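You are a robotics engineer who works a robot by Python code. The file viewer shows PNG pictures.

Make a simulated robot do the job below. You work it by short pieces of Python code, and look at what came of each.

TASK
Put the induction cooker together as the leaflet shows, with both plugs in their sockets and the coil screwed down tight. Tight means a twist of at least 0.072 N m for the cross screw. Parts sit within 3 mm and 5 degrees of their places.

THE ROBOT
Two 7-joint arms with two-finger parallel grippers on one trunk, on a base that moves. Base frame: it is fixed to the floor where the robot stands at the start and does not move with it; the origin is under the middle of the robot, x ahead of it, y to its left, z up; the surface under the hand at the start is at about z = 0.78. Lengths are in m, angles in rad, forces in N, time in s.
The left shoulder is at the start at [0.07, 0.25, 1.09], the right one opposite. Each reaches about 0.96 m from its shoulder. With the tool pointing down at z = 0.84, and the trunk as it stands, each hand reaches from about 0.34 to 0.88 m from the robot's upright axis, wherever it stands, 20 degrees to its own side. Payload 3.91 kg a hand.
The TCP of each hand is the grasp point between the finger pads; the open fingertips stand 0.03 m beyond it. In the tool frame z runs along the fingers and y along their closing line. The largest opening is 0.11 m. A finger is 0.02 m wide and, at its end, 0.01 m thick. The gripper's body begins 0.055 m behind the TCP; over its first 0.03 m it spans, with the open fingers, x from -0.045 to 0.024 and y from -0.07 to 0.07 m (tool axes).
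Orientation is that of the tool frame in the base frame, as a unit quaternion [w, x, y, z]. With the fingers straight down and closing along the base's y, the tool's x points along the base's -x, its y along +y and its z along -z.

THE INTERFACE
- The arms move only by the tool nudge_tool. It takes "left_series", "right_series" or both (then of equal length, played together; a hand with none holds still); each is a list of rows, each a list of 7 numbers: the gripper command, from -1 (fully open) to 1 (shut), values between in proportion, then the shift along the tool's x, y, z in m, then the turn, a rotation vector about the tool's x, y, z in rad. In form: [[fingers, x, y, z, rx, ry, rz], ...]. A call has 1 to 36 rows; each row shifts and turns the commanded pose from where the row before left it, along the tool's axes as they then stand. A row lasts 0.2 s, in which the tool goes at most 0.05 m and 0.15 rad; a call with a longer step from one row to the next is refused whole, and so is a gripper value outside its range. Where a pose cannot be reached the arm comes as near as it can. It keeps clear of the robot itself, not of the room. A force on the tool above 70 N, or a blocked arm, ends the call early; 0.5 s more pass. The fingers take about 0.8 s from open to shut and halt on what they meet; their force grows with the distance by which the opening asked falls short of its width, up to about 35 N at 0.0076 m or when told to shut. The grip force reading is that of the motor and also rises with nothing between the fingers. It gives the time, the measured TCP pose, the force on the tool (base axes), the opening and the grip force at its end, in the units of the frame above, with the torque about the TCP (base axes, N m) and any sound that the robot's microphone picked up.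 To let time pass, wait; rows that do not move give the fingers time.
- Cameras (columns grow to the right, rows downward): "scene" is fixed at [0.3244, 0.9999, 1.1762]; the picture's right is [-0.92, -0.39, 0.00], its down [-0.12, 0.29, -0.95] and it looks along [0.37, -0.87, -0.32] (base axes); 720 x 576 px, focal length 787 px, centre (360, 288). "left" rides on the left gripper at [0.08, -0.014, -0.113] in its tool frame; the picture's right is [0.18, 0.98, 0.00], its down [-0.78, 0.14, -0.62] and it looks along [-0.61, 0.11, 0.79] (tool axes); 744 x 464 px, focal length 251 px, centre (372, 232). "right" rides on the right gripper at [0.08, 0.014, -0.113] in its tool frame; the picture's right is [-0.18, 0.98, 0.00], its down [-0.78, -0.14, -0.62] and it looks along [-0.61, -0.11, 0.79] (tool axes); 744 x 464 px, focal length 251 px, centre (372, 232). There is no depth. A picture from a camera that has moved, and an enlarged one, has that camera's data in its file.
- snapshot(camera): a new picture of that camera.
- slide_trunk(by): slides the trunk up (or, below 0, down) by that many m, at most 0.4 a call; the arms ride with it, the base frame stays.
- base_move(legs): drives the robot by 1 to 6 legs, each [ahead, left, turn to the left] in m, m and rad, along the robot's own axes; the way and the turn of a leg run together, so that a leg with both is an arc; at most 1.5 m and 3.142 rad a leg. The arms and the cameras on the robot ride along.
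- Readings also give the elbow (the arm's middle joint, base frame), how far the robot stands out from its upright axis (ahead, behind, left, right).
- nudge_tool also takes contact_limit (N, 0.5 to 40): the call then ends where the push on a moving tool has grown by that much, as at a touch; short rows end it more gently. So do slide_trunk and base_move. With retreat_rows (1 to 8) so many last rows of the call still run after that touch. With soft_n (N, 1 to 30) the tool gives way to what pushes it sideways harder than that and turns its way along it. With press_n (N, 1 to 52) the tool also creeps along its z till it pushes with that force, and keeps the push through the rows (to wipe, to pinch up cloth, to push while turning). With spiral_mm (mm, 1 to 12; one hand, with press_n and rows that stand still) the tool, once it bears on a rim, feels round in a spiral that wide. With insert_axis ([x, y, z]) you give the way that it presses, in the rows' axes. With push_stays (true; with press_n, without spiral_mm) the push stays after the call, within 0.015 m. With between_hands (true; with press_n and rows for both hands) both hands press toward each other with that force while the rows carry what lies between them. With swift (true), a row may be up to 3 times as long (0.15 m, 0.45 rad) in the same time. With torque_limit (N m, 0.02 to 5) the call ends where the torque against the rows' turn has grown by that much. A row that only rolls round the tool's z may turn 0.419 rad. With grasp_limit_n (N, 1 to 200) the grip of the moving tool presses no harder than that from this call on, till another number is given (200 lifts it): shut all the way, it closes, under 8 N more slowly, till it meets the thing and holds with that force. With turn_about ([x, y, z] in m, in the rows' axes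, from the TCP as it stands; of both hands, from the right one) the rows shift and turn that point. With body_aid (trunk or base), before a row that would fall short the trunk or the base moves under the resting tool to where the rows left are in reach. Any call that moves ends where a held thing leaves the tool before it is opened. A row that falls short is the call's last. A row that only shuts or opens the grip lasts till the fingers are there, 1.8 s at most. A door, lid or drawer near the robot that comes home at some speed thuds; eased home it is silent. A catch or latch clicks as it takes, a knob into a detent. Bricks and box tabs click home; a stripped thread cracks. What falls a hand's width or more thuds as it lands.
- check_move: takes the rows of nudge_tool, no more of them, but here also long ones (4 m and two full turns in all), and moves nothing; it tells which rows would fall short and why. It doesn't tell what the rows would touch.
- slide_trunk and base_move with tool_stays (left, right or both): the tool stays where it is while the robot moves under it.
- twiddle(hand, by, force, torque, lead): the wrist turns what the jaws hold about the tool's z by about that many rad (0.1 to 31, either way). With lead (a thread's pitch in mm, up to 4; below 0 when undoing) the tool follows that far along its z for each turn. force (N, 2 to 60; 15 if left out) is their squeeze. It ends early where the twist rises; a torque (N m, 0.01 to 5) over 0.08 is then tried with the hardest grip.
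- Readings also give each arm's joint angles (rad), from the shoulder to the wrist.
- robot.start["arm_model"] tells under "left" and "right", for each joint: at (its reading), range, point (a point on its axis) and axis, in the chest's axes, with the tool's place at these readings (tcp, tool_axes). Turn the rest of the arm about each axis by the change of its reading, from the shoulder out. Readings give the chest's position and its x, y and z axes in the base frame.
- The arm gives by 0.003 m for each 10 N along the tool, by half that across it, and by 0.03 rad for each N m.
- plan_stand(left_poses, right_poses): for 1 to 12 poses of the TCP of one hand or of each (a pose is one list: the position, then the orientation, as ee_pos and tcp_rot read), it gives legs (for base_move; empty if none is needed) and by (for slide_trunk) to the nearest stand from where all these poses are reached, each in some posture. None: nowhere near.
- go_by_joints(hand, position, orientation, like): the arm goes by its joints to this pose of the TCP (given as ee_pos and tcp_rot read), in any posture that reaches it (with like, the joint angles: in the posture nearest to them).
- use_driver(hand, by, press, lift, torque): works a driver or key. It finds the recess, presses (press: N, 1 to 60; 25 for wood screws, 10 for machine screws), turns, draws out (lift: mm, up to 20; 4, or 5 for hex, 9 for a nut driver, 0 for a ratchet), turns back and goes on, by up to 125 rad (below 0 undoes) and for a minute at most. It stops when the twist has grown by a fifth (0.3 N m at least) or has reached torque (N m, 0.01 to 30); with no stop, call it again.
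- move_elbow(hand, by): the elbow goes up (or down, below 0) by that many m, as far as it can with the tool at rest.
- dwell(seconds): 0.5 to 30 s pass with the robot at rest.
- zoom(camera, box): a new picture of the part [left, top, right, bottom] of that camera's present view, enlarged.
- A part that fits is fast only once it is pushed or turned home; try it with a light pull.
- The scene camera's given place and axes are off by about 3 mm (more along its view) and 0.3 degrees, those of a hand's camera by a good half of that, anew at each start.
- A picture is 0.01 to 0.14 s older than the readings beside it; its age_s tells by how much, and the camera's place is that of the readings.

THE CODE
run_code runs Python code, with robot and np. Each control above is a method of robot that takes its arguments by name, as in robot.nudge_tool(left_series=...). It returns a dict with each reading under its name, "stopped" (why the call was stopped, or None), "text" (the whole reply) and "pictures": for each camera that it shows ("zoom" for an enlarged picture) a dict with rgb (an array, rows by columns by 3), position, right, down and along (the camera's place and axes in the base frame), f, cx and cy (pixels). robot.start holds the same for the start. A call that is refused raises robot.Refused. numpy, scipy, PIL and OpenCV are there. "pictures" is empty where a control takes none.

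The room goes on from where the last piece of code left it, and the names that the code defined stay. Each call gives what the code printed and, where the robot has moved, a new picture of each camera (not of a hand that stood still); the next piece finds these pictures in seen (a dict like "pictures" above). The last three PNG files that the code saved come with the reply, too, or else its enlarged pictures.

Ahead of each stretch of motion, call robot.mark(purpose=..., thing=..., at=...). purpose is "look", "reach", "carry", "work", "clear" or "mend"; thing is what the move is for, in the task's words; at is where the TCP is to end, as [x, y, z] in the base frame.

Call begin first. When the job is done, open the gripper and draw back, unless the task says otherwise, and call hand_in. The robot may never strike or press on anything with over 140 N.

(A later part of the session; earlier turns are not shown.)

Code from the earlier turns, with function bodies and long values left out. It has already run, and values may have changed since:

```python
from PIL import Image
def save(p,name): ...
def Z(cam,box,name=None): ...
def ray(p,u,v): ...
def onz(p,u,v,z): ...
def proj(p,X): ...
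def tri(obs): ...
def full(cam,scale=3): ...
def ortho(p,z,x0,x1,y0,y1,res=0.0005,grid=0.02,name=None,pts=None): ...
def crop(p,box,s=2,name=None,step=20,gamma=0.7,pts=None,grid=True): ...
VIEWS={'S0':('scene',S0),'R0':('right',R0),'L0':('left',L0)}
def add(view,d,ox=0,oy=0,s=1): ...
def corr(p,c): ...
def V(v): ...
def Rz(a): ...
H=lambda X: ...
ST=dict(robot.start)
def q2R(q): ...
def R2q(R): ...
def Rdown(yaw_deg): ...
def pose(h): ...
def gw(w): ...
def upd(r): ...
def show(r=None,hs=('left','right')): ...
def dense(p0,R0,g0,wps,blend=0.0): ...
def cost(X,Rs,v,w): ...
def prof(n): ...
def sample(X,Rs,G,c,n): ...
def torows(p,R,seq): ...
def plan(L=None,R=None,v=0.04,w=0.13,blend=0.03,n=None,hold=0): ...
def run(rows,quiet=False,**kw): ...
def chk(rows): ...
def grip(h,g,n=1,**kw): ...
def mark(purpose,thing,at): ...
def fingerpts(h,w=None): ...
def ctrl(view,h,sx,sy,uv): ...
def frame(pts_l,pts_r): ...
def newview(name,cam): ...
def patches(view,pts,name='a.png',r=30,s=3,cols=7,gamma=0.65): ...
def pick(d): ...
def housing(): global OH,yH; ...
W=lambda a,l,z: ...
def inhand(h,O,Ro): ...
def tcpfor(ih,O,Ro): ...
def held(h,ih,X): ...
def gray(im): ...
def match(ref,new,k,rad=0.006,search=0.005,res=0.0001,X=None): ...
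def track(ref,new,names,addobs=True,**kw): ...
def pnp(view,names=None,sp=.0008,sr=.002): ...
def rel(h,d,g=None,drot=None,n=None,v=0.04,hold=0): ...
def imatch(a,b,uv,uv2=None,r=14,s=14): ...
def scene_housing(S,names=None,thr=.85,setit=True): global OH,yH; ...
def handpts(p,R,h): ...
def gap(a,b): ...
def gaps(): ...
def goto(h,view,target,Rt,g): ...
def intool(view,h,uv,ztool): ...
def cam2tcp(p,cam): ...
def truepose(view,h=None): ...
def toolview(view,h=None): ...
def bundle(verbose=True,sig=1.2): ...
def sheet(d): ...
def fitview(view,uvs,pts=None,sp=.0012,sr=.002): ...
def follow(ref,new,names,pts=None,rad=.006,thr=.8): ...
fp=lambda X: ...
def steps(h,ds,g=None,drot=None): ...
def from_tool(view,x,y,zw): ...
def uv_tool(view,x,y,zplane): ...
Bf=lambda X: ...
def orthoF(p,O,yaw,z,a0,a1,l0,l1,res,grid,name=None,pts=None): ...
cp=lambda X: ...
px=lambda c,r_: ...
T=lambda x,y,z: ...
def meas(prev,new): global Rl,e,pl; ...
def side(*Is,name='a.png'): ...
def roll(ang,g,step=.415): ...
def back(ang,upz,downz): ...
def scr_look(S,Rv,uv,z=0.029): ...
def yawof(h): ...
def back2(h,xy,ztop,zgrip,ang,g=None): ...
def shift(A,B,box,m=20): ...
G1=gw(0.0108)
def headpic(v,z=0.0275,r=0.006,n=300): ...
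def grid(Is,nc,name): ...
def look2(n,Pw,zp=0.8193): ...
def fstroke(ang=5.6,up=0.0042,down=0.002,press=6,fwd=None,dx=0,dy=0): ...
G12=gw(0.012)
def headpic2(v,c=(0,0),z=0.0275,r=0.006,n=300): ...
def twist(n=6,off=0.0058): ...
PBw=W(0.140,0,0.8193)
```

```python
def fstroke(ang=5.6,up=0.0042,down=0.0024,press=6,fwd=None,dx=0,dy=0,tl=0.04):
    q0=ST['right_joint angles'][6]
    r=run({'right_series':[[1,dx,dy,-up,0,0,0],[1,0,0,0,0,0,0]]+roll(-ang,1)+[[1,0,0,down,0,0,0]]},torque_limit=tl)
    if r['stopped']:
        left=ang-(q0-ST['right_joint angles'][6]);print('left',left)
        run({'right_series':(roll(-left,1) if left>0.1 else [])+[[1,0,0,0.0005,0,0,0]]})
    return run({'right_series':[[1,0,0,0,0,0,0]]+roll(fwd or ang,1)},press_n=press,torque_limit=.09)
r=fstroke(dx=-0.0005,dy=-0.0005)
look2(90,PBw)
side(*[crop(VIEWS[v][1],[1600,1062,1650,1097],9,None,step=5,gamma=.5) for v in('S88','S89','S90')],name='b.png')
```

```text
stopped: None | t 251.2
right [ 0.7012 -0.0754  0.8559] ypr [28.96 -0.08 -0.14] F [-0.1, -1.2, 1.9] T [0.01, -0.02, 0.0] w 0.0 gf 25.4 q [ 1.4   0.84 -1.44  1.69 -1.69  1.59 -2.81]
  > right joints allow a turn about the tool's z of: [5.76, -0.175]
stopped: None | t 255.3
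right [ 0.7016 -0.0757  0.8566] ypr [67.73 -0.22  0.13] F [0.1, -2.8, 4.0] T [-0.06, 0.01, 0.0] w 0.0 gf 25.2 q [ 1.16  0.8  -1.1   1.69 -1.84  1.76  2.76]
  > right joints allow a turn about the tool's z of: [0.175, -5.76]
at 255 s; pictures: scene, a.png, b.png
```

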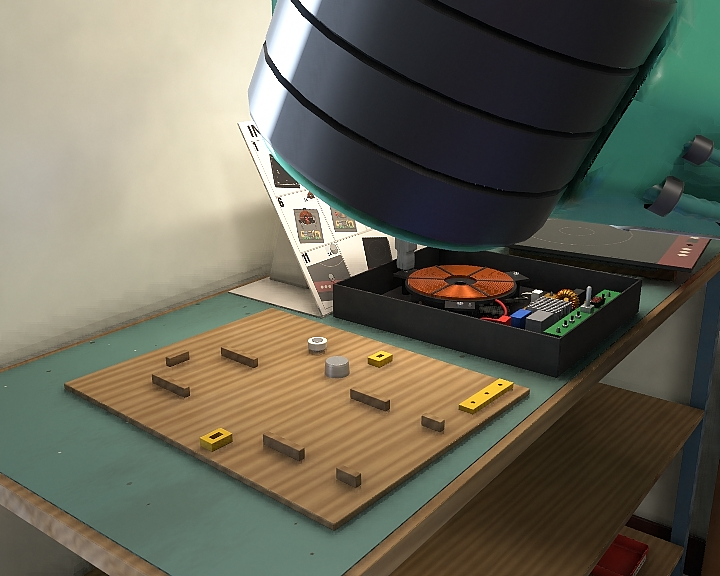

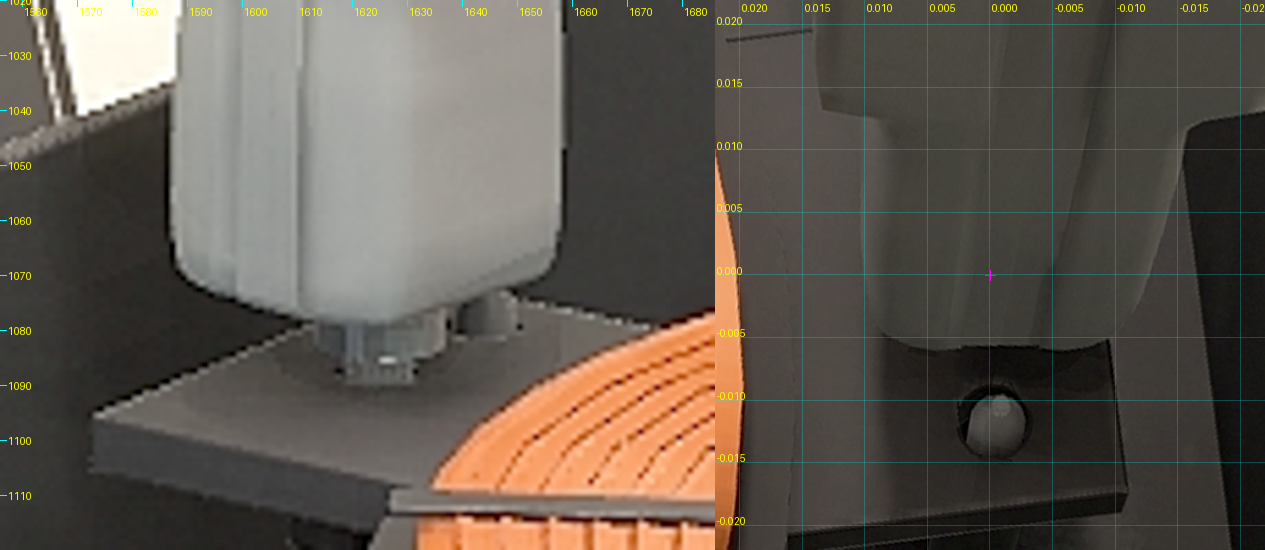

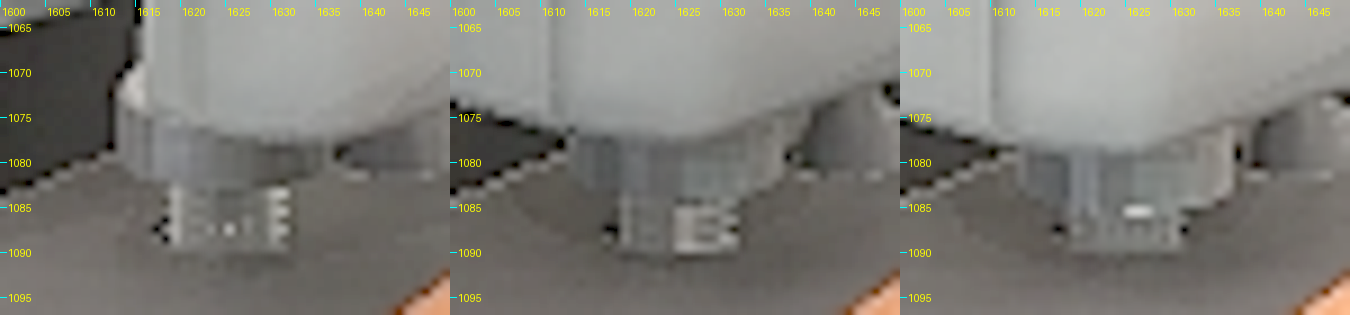

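```python
r=fstroke(down=0.002,tl=0.03)
newview('S91','scene')
r=fstroke(down=0.0022,tl=0.03)
look2(92,PBw)
side(*[crop(VIEWS[v][1],[1600,1062,1650,1097],9,None,step=5,gamma=.5) for v in('S90','S91','S92')],name='b.png')
```

```text
stopped: None | t 259.2
right [ 0.7019 -0.0755  0.8569] ypr [28.96 -0.17  0.19] F [1.3, -0.7, 1.5] T [0.0, 0.0, 0.02] w 0.0 gf 25.8 q [ 1.35  0.84 -1.37  1.69 -1.72  1.61 -2.82]
  > right joints allow a turn about the tool's z of: [5.934, -0.175]
stopped: None | t 263.2
right [ 0.7021 -0.0755  0.8554] ypr [67.57 -0.1  -0.06] F [0.6, -2.7, 4.1] T [-0.1, -0.02, 0.03] w 0.0 gf 25.4 q [ 1.09  0.77 -1.    1.69 -1.89  1.82  2.74]
  > right joints allow a turn about the tool's z of: [0.349, -5.76]
stopped: None | t 267.2
right [ 0.7016 -0.0754  0.8556] ypr [28.71 -0.31  0.28] F [-0.4, 0.0, 0.8] T [-0.02, 0.01, 0.02] w 0.0 gf 25.4 q [ 1.32  0.83 -1.33  1.69 -1.74  1.63 -2.82]
  > right joints allow a turn about the tool's z of: [5.934, -0.175]
stopped: None | t 271.2
right [ 0.7022 -0.077   0.8547] ypr [67.41  0.29 -0.22] F [2.1, -3.6, 4.5] T [-0.07, -0.01, 0.01] w 0.0 gf 24.7 q [ 1.05  0.74 -0.94  1.69 -1.94  1.86  2.73]
  > right joints allow a turn about the tool's z of: [0.349, -5.76]
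at 271 s; pictures: scene, a.png, b.png
```

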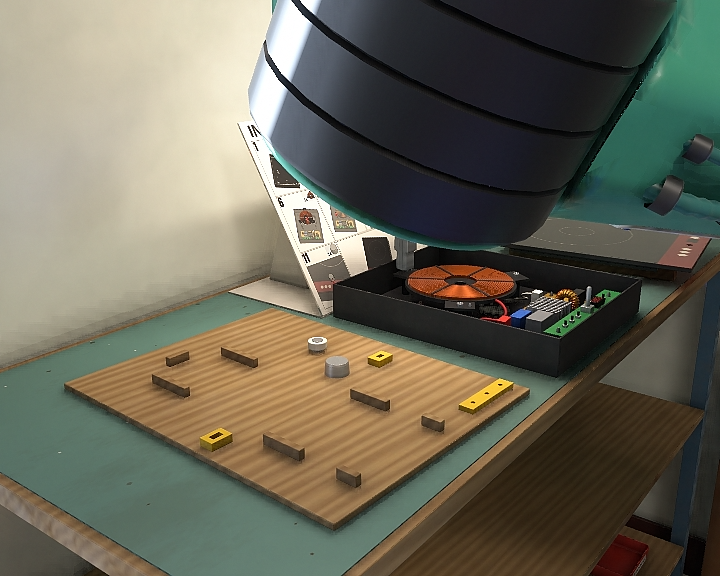

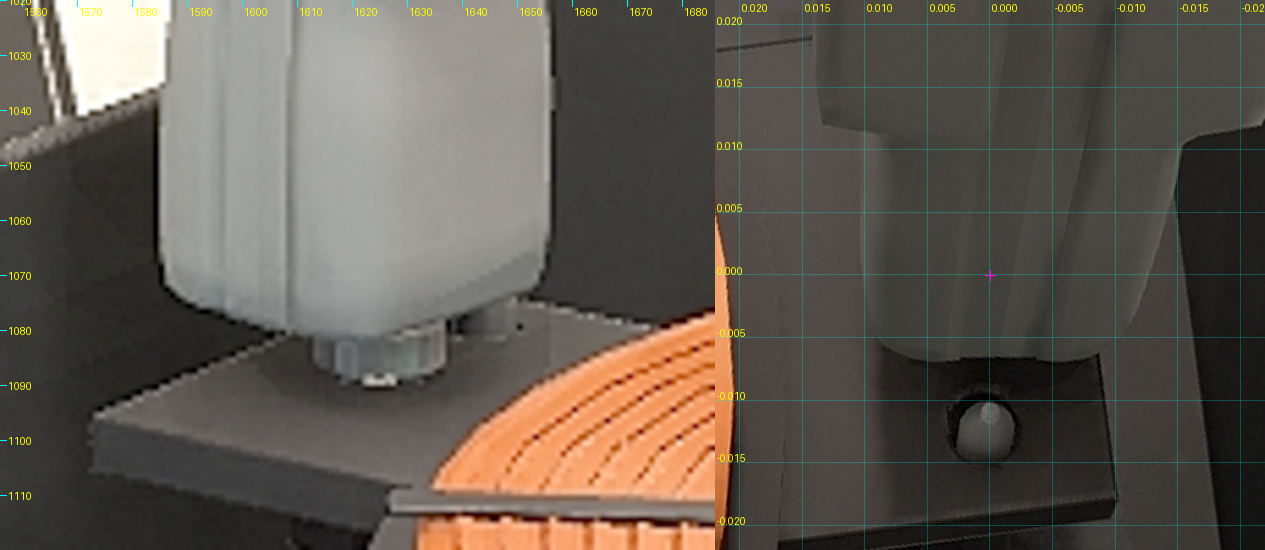

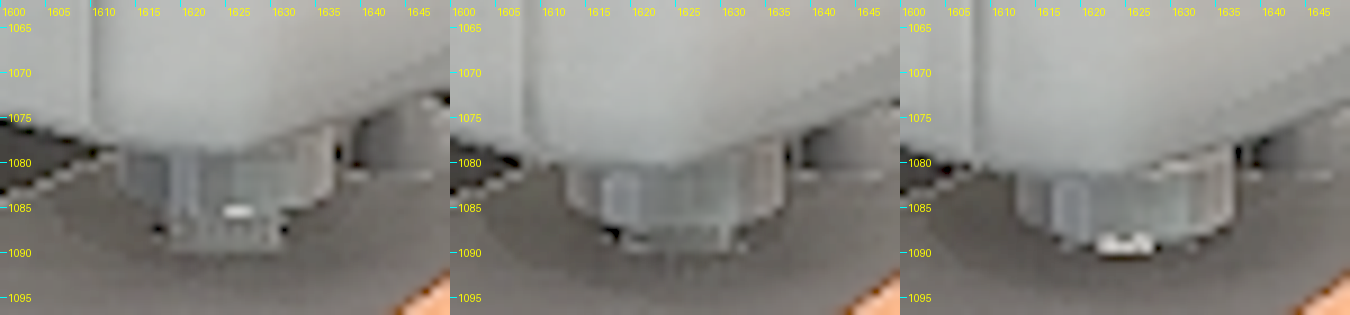

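```python
print(ST['right_elbow'])
r=fstroke(down=0.0024,tl=0.06,dy=0.0008,press=7)
print(ST['right_elbow'])
look2(93,PBw)
side(*[crop(VIEWS[v][1],[1600,1062,1650,1097],9,None,step=5,gamma=.5) for v in('S91','S92','S93')],name='b.png')
```

```text
[0.428, -0.3106, 0.9496]
stopped: None | t 275.6
right [ 0.7005 -0.0759  0.8546] ypr [28.96  0.14 -0.08] F [1.0, 0.1, 3.5] T [0.04, -0.02, -0.03] w 0.0 gf 25.1 q [ 1.31  0.83 -1.33  1.69 -1.74  1.64 -2.82]
  > right joints allow a turn about the tool's z of: [5.934, -0.175]
stopped: None | t 279.6
right [ 0.7004 -0.0758  0.8544] ypr [67.73  0.06 -0.1 ] F [0.0, -1.4, 6.6] T [-0.06, -0.02, -0.04] w 0.0 gf 25.6 q [ 1.04  0.74 -0.93  1.69 -1.94  1.86  2.73]
  > right joints allow a turn about the tool's z of: [0.349, -5.76]
[0.4284, -0.3114, 0.949]
at 280 s; pictures: scene, a.png, b.png
```

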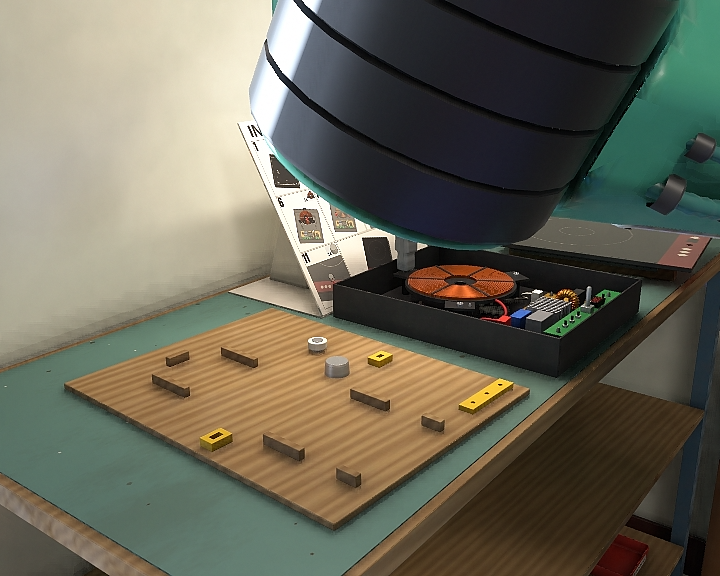

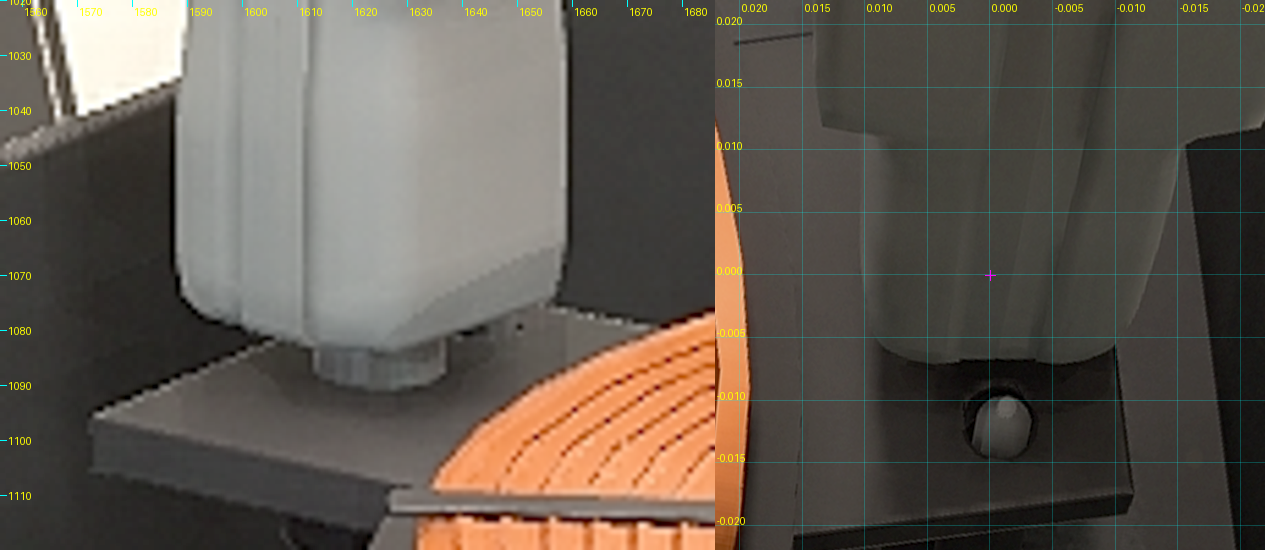

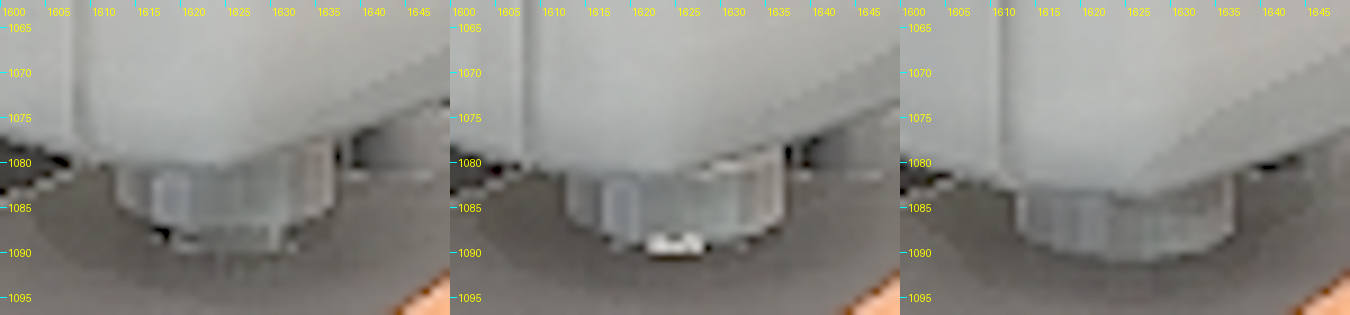

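```python
r=fstroke(up=0.0045,down=0.0022,tl=0.06,press=12,fwd=1.54)
newview('S94','scene')
r=run({'right_series':[[1,0,0,-0.0068,0,0,0],[G12,0.0052,0,0,0,0,0],[G12,0,0,0,0,0,0]]})
look2(95,PBw,0.8236)
side(*[crop(VIEWS[v][1],[1600,1062,1650,1097],9,None,step=5,gamma=.5) for v in('S93','S94','S95')],name='b.png')
```

```text
stopped: None | t 283.6
right [ 0.7    -0.0755  0.8544] ypr [29.07 -0.17  0.19] F [-0.2, 0.2, 0.9] T [0.03, 0.0, 0.0] w 0.0 gf 25.6 q [ 1.31  0.84 -1.33  1.69 -1.74  1.64 -2.82]
  > right joints allow a turn about the tool's z of: [5.934, -0.175]
stopped: None | t 285.2
right [ 0.7006 -0.0763  0.8541] ypr [-59.23  -0.04   0.16] F [-1.9, -1.7, 10.4] T [-0.09, 0.09, 0.06] w 0.0 gf 26.0 q [ 1.25  0.82 -1.24  1.69 -1.78  1.68 -1.29]
  > right joints allow a turn about the tool's z of: [4.363, -1.745]
stopped: None | t 285.9
right [ 0.6978 -0.0711  0.8546] ypr [-59.23   0.     0.  ] F [0.3, 0.2, 0.4] T [-0.05, -0.01, 0.01] w 0.0119 gf 0.1 q [ 1.25  0.82 -1.24  1.7  -1.78  1.69 -1.27]
  > right joints allow a turn about the tool's z of: [4.363, -1.745]
at 286 s; pictures: scene, right, a.png, b.png
```

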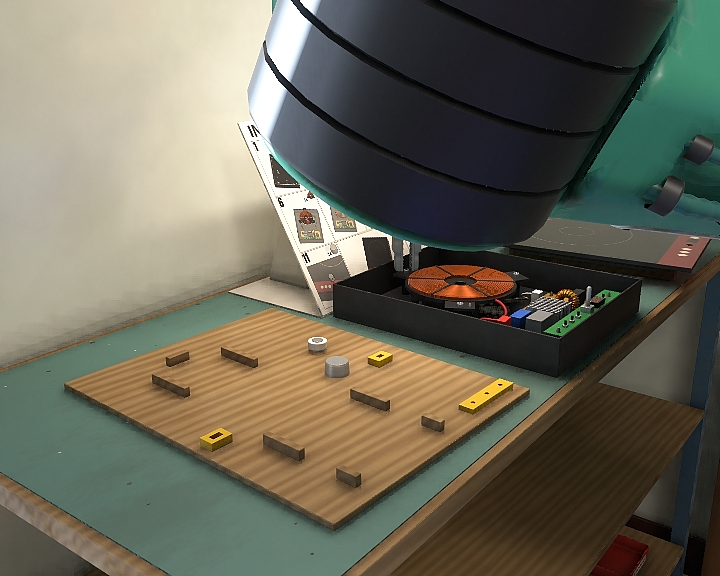

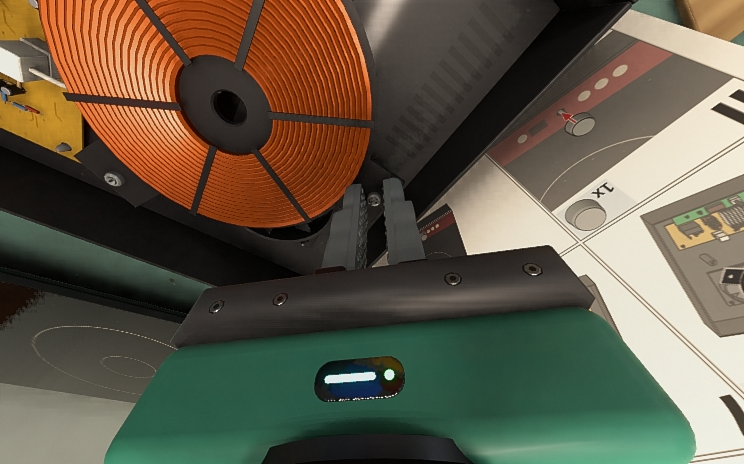

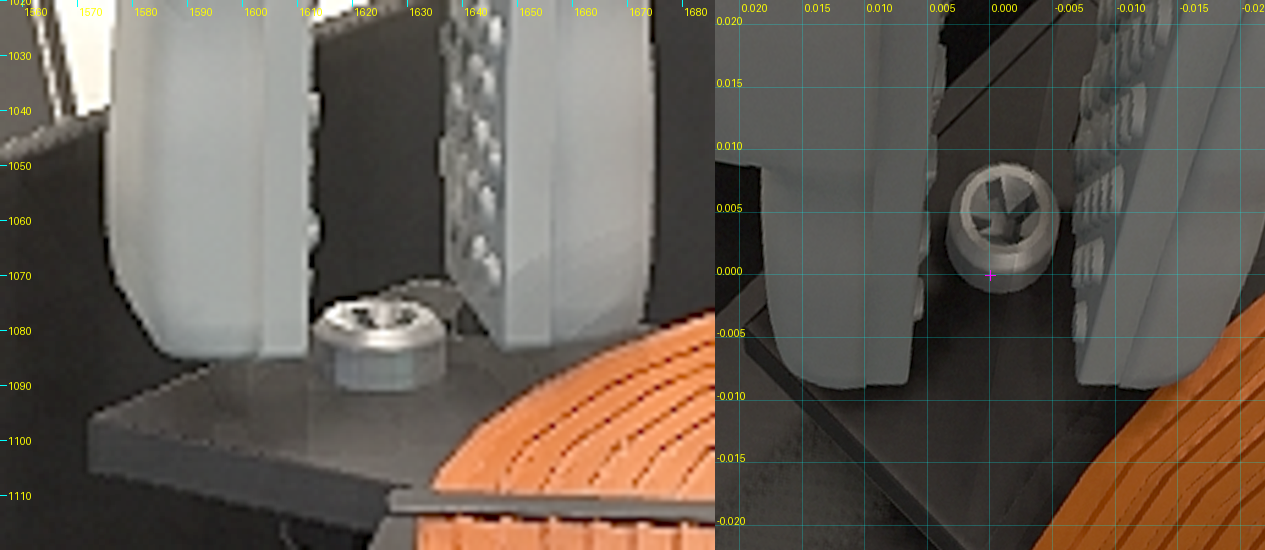

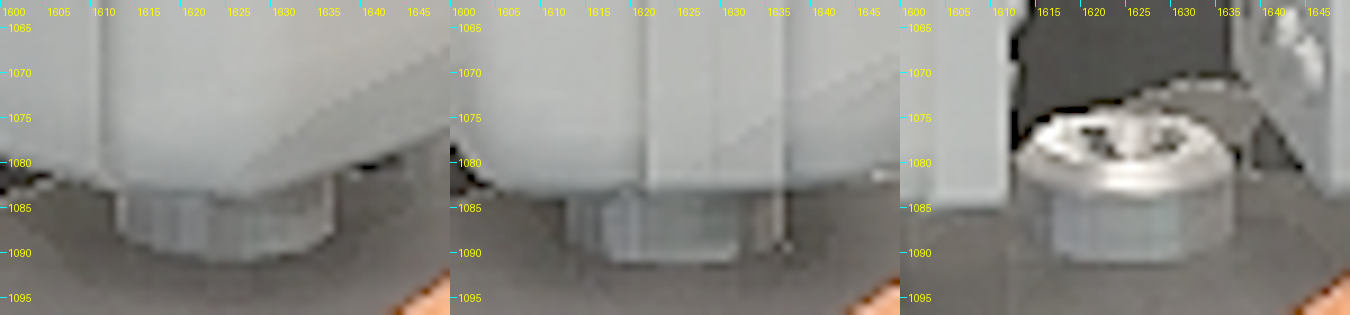

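```python
r=run({'right_series':[[G12,0,-0.0004,0.0025,0,0,0],[G12,0,0,0.0022,0,0,0]]},contact_limit=3)
if r['stopped'] is None: r=grip('right',1)
look2(96,PBw,0.8236)
```

```text
stopped: stopped in row 2 (right hand): the force on the tool changed by as much as was asked; the commanded pose now lies on the row's line, as far along as the tool got | t 286.9
right [ 0.6981 -0.072   0.854 ] ypr [-59.23   0.     0.  ] F [-0.9, 0.9, -0.3] T [0.0, 0.0, -0.02] w 0.0119 gf 0.0 q [ 1.25  0.82 -1.24  1.7  -1.78  1.69 -1.27]
  > right joints allow a turn about the tool's z of: [4.363, -1.745]
  > stopped in row 2 (right hand): the force on the tool changed by as much as was asked; the commanded pose now lies on the row's line, as far along as the tool got
at 287 s; pictures: scene, a.png
```

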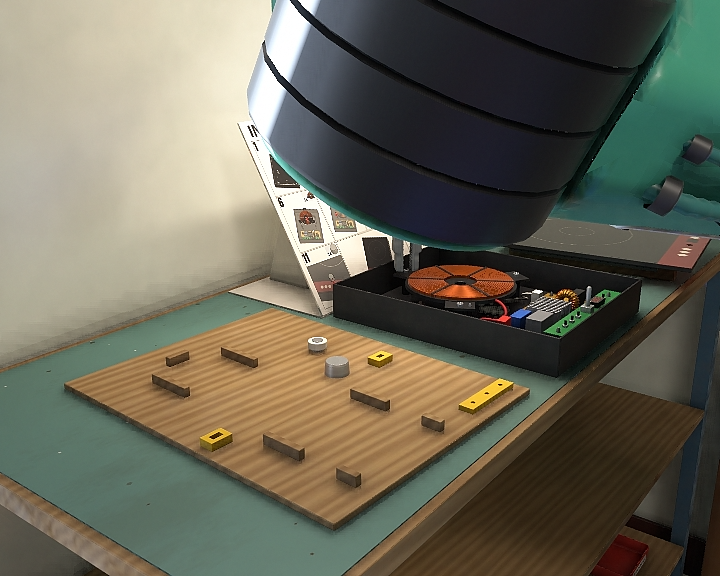

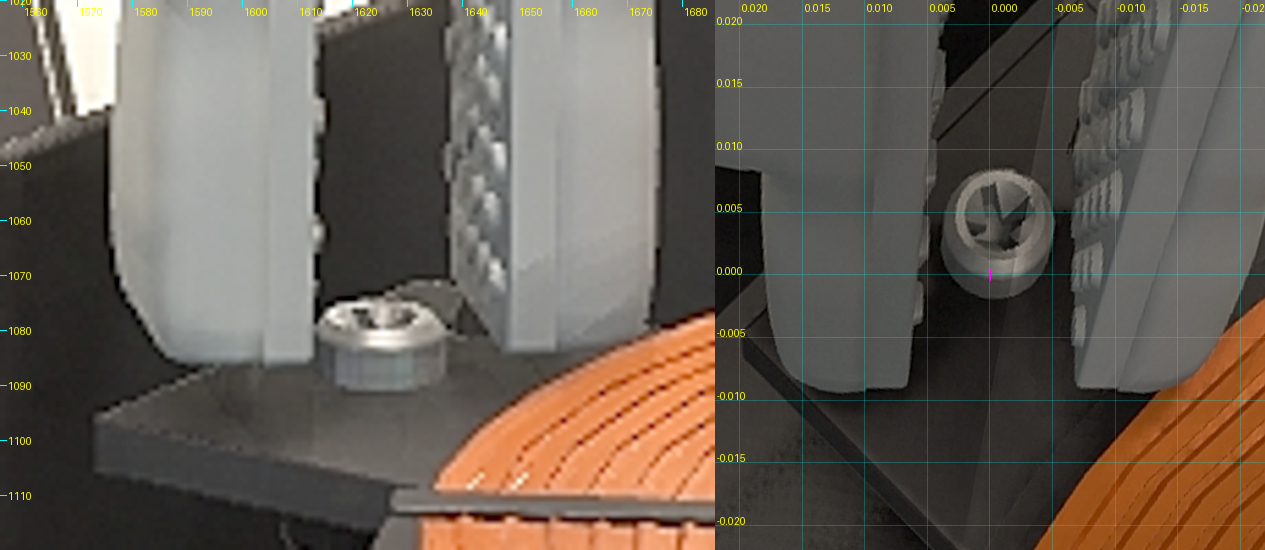

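```python
rows=[[G1,0,0,-0.0012,0,0,0]]+[[G1,0,0,0,0,0,a] for a in [.15,.22,.22,.14]]
r=run({'right_series':rows},turn_about=[-0.0054,0,0.03])
look2(97,PBw,0.8236)
```

```text
stopped: None | t 288.3
right [ 0.6995 -0.0712  0.8568] ypr [-101.52    0.      0.  ] F [-0.2, 0.0, 1.0] T [0.0, -0.03, -0.03] w 0.0108 gf 0.0 q [ 1.22  0.8  -1.2   1.69 -1.8   1.71 -0.55]
  > right joints allow a turn about the tool's z of: [3.665, -2.443]
at 288 s; pictures: scene, right, a.png
```

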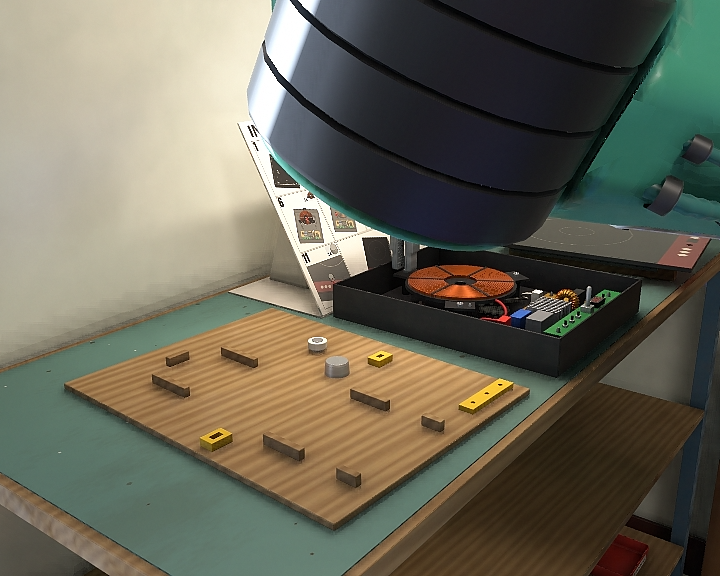

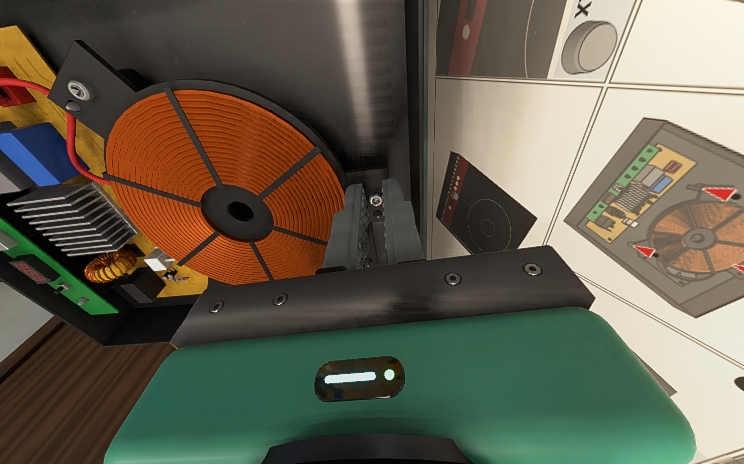

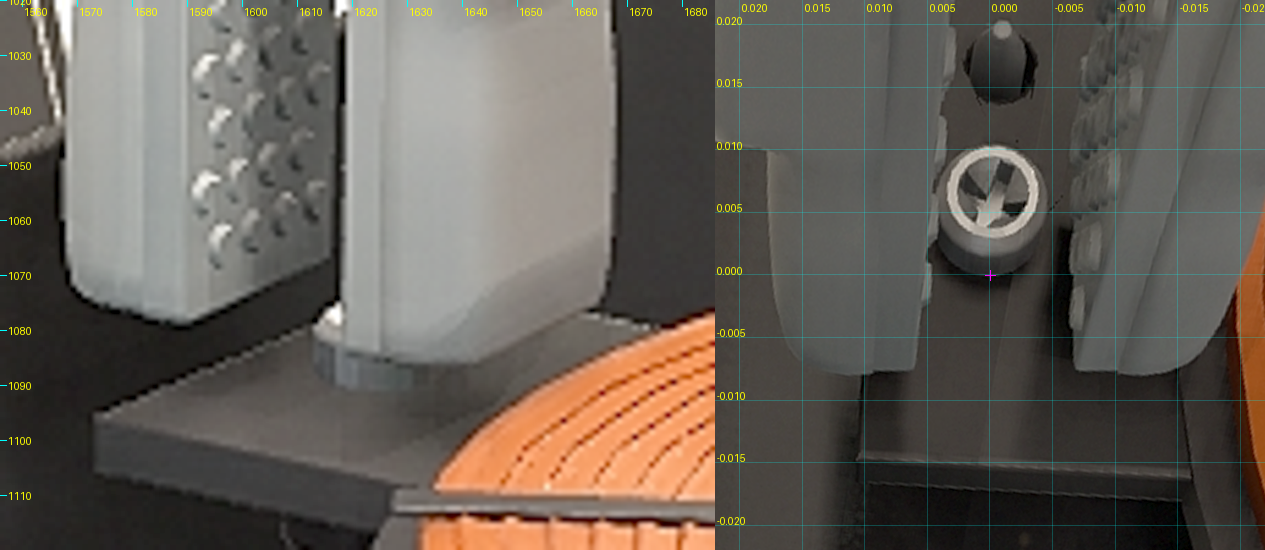

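```python
r=run({'right_series':[[G1,0,0.0003,0.0027,0,0,0],[G1,0,0,0.0023,0,0,0]]},contact_limit=3)
if r['stopped'] is None: r=grip('right',1)
look2(98,PBw,0.8236)
```

```text
stopped: None | t 289.2
right [ 0.7005 -0.0695  0.8507] ypr [-101.45    0.      0.  ] F [-0.3, 0.3, 0.0] T [0.02, -0.01, 0.0] w 0.0108 gf 0.0 q [ 1.22  0.8  -1.2   1.69 -1.8   1.7  -0.55]
  > right joints allow a turn about the tool's z of: [3.665, -2.443]
stopped: None | t 289.7
right [ 0.7005 -0.0697  0.8505] ypr [-101.45    0.07   -0.09] F [0.8, 0.6, 0.0] T [0.0, 0.06, -0.02] w 0.0078 gf 34.7 q [ 1.22  0.8  -1.2   1.69 -1.8   1.7  -0.55]
  > right joints allow a turn about the tool's z of: [3.665, -2.443]
at 290 s; pictures: scene, right, a.png
```

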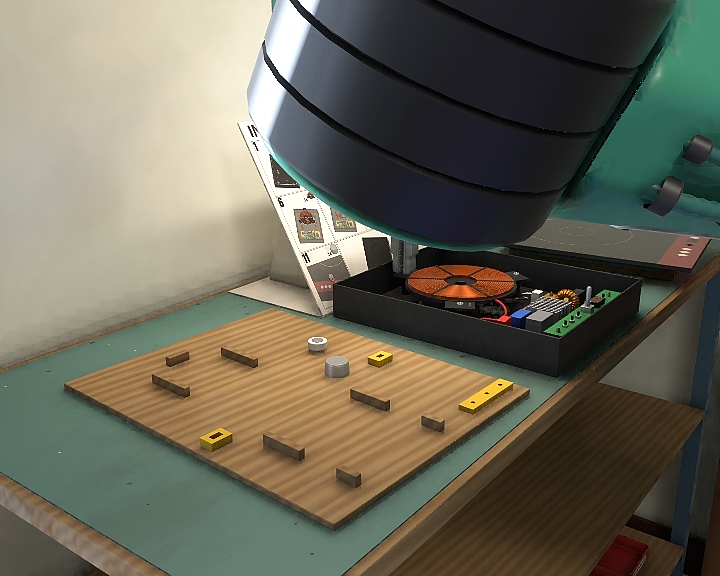

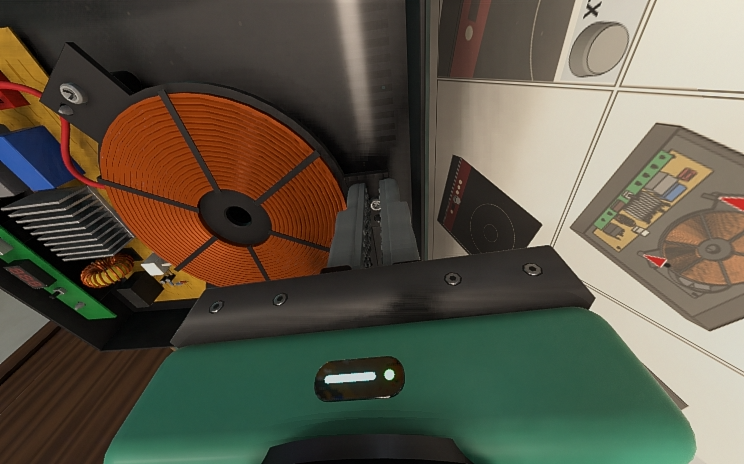

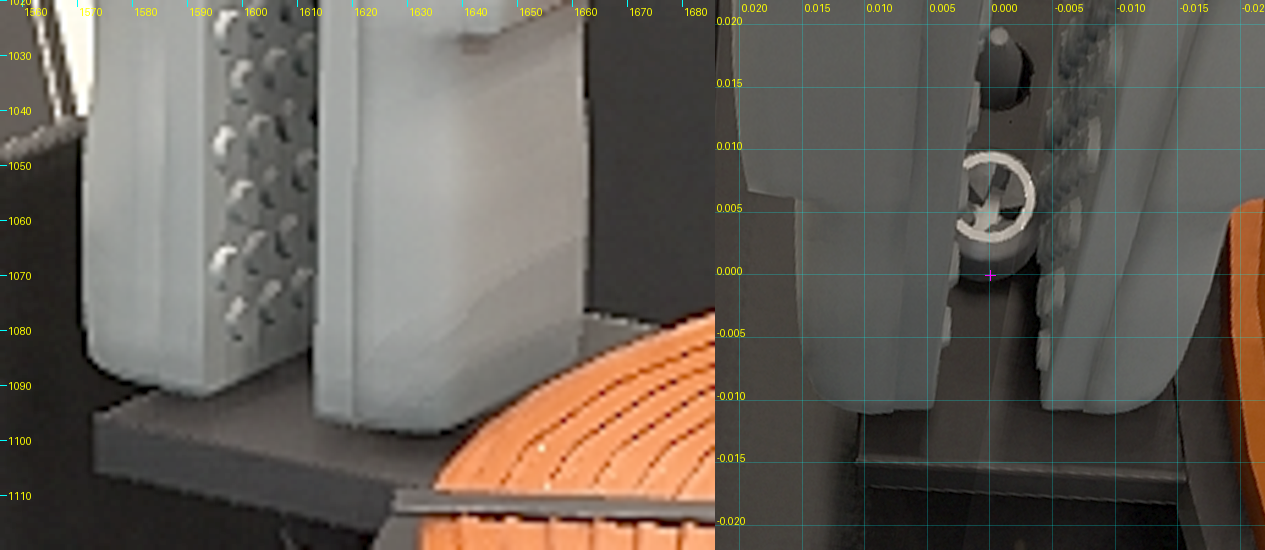

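```python
y0=yawof('right')
r=run({'right_series':[[1,0,0,0,0,0,a] for a in [.2,.24,.24,.2]]},torque_limit=.1,turn_about=[-0.0064,0,0.027])
newview('R99','right')
done=np.radians(y0-yawof('right'));print('turned',done)
left=0.9-done
if r['stopped'] and left>0.15:
    n=int(np.ceil(left/0.17))
    r=run({'right_series':[[1,0,0,0,0,0,left/n]]*n},torque_limit=.16,turn_about=[-0.0064,0,0.027])
look2(100,PBw,0.8236)
side(*[headpic2(v,(0.0062,0),n=400) for v in('R98','R99','R100')],name='b.png')
```

```text
stopped: None | t 291.0
right [ 0.7046 -0.0731  0.8507] ypr [-152.09    0.06   -0.22] F [-1.3, 3.0, 1.5] T [0.12, 0.06, 0.04] w 0.0073 gf 34.7 q [ 1.18  0.79 -1.14  1.67 -1.83  1.73  0.31]
  > right joints allow a turn about the tool's z of: [2.793, -3.316]
turned 0.883992293568846
at 291 s; pictures: scene, right, a.png, b.png
```

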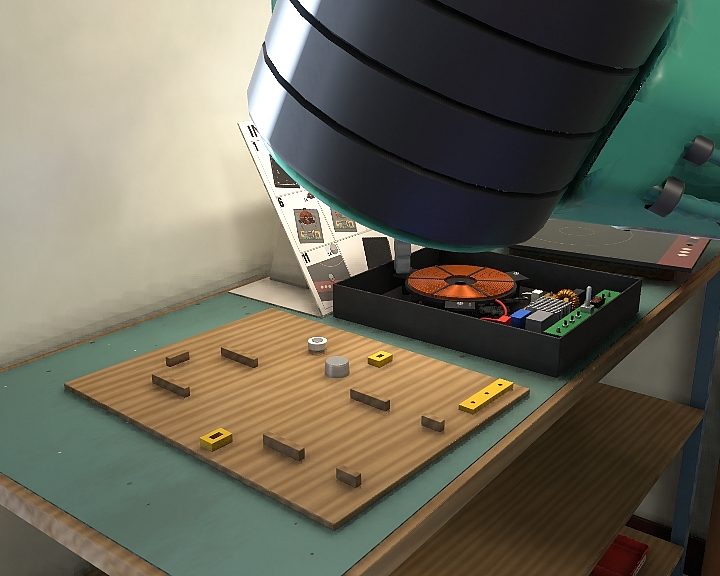

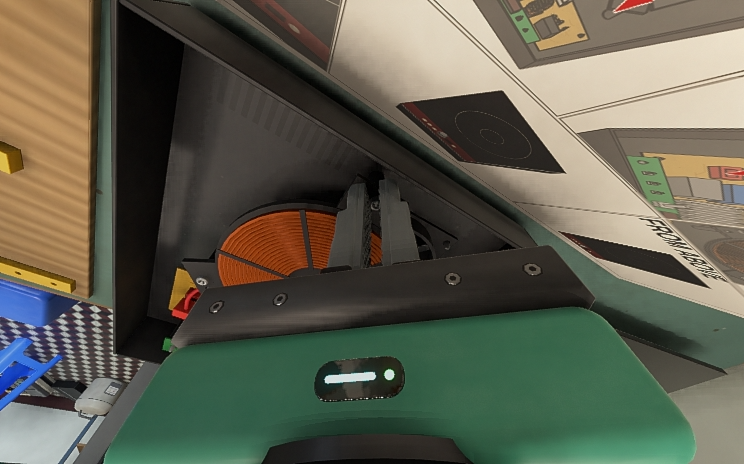

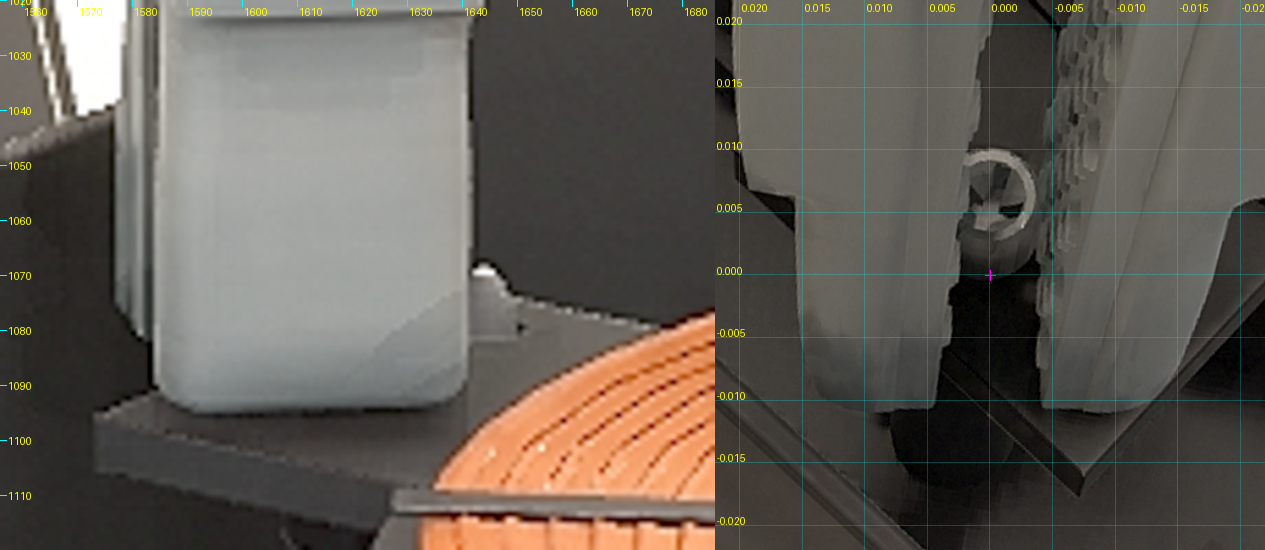

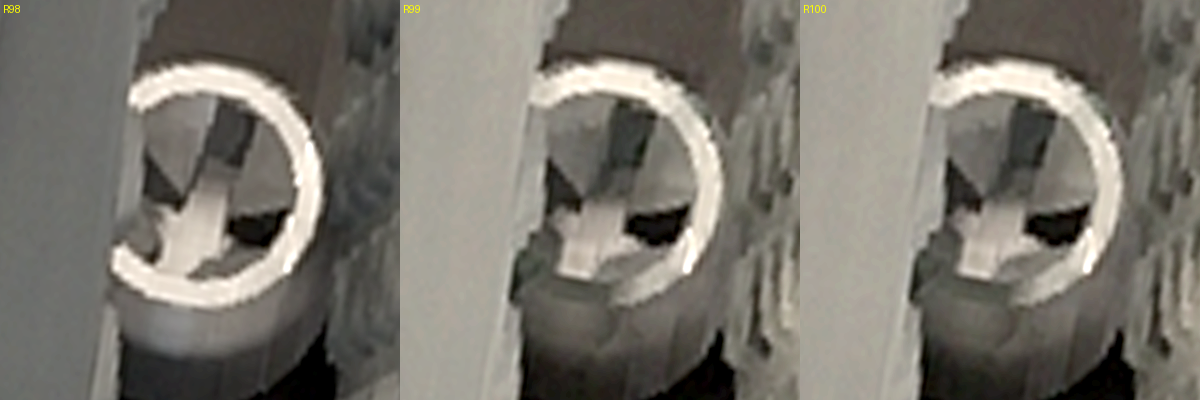

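```python
def sidestroke(off=0.0064,ang=0.88,tl=.1):
    run({'right_series':[[G1,0,0,0,0,0,0]]+[[G1,0,0,0,0,0,-a*ang/.88] for a in [.18,.26,.26,.18]]+[[G1,0,0,0,0,0,0],[1,0,0,0,0,0,0]]},turn_about=[-off,0,0.027])
    newview('Rs0','right');y0=yawof('right')
    r=run({'right_series':[[1,0,0,0,0,0,a*ang/.88] for a in [.2,.24,.24,.2]]},torque_limit=tl,turn_about=[-off,0,0.027])
    newview('Rs1','right')
    done=np.radians((y0-yawof('right'))%360);print('turned',done)
    return r,done
r,done=sidestroke()
look2(101,PBw,0.8236)
side(*[headpic2(v,(0.0062,0),n=400) for v in('Rs0','Rs1')],name='b.png')
```

```text
stopped: None | t 292.9
right [ 0.7008 -0.0709  0.851 ] ypr [-101.36    0.13   -0.34] F [-0.2, -0.9, 0.4] T [0.02, 0.01, 0.03] w 0.0072 gf 35.7 q [ 1.22  0.8  -1.2   1.69 -1.8   1.7  -0.55]
  > right joints allow a turn about the tool's z of: [3.665, -2.443]
stopped: None | t 294.4
right [ 0.7051 -0.0738  0.8513] ypr [-151.76    0.33   -0.39] F [-2.2, 2.9, 0.2] T [0.04, 0.06, 0.03] w 0.0073 gf 34.8 q [ 1.17  0.79 -1.13  1.67 -1.83  1.73  0.3 ]
  > right joints allow a turn about the tool's z of: [2.793, -3.316]
turned 0.8797301868902007
at 294 s; pictures: scene, a.png, b.png
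```

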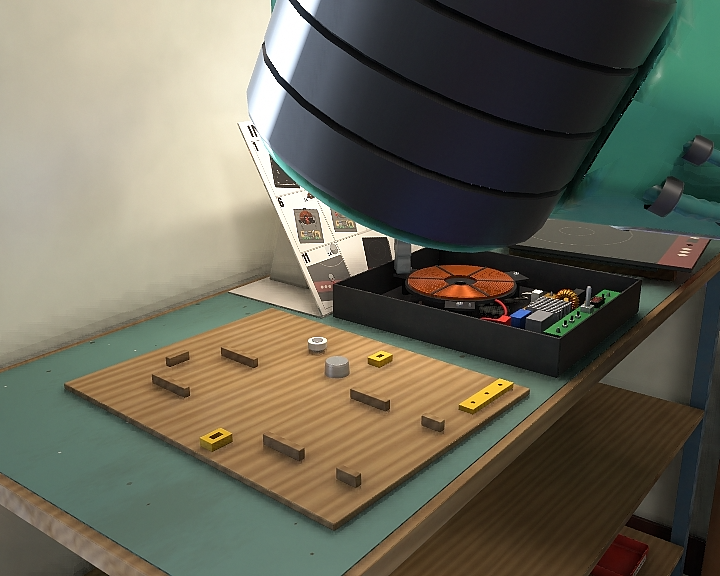

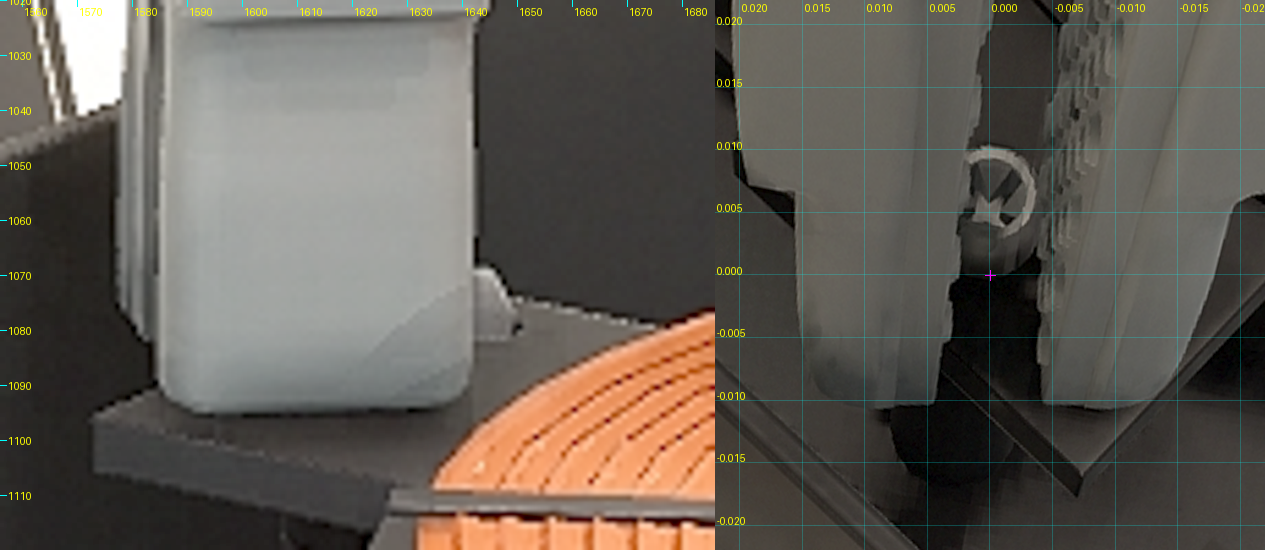

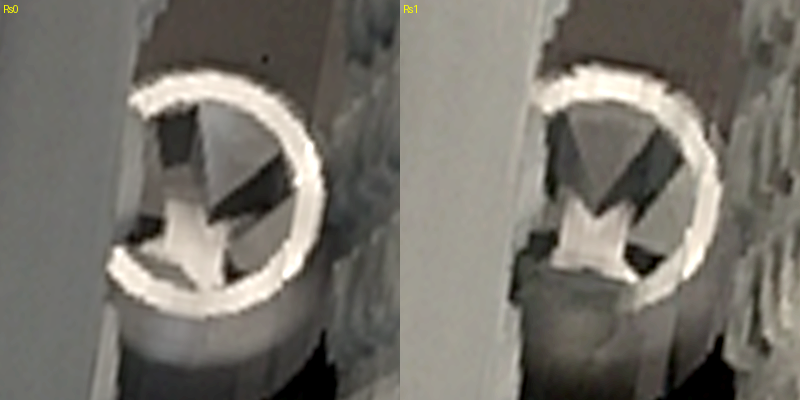

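```python
r,done=sidestroke(tl=.085)
left=0.85-done
if r['stopped'] and left>0.15:
    n=int(np.ceil(left/0.2))
    r=run({'right_series':[[1,0,0,0,0,0,left/n]]*n},torque_limit=.16,turn_about=[-0.0066,0,0.027])
look2(102,PBw,0.8236)
side(*[headpic2(v,(0.0062,0),n=400) for v in('Rs0','Rs1','R102')],name='b.png')
```

```text
stopped: None | t 296.4
right [ 0.7003 -0.0693  0.8515] ypr [-101.36    0.09    0.07] F [2.1, 0.5, 0.0] T [-0.01, -0.02, 0.02] w 0.0074 gf 34.9 q [ 1.22  0.8  -1.2   1.69 -1.8   1.7  -0.55]
  > right joints allow a turn about the tool's z of: [3.665, -2.443]
stopped: None | t 298.1
right [ 0.706  -0.0733  0.8511] ypr [-151.65   -0.28   -0.31] F [-2.7, 1.2, 1.6] T [0.07, 0.1, 0.06] w 0.007 gf 35.4 q [ 1.18  0.79 -1.13  1.67 -1.83  1.74  0.3 ]
  > right joints allow a turn about the tool's z of: [2.793, -3.316]
turned 0.8777664522436073
at 298 s; pictures: scene, a.png, b.png
```

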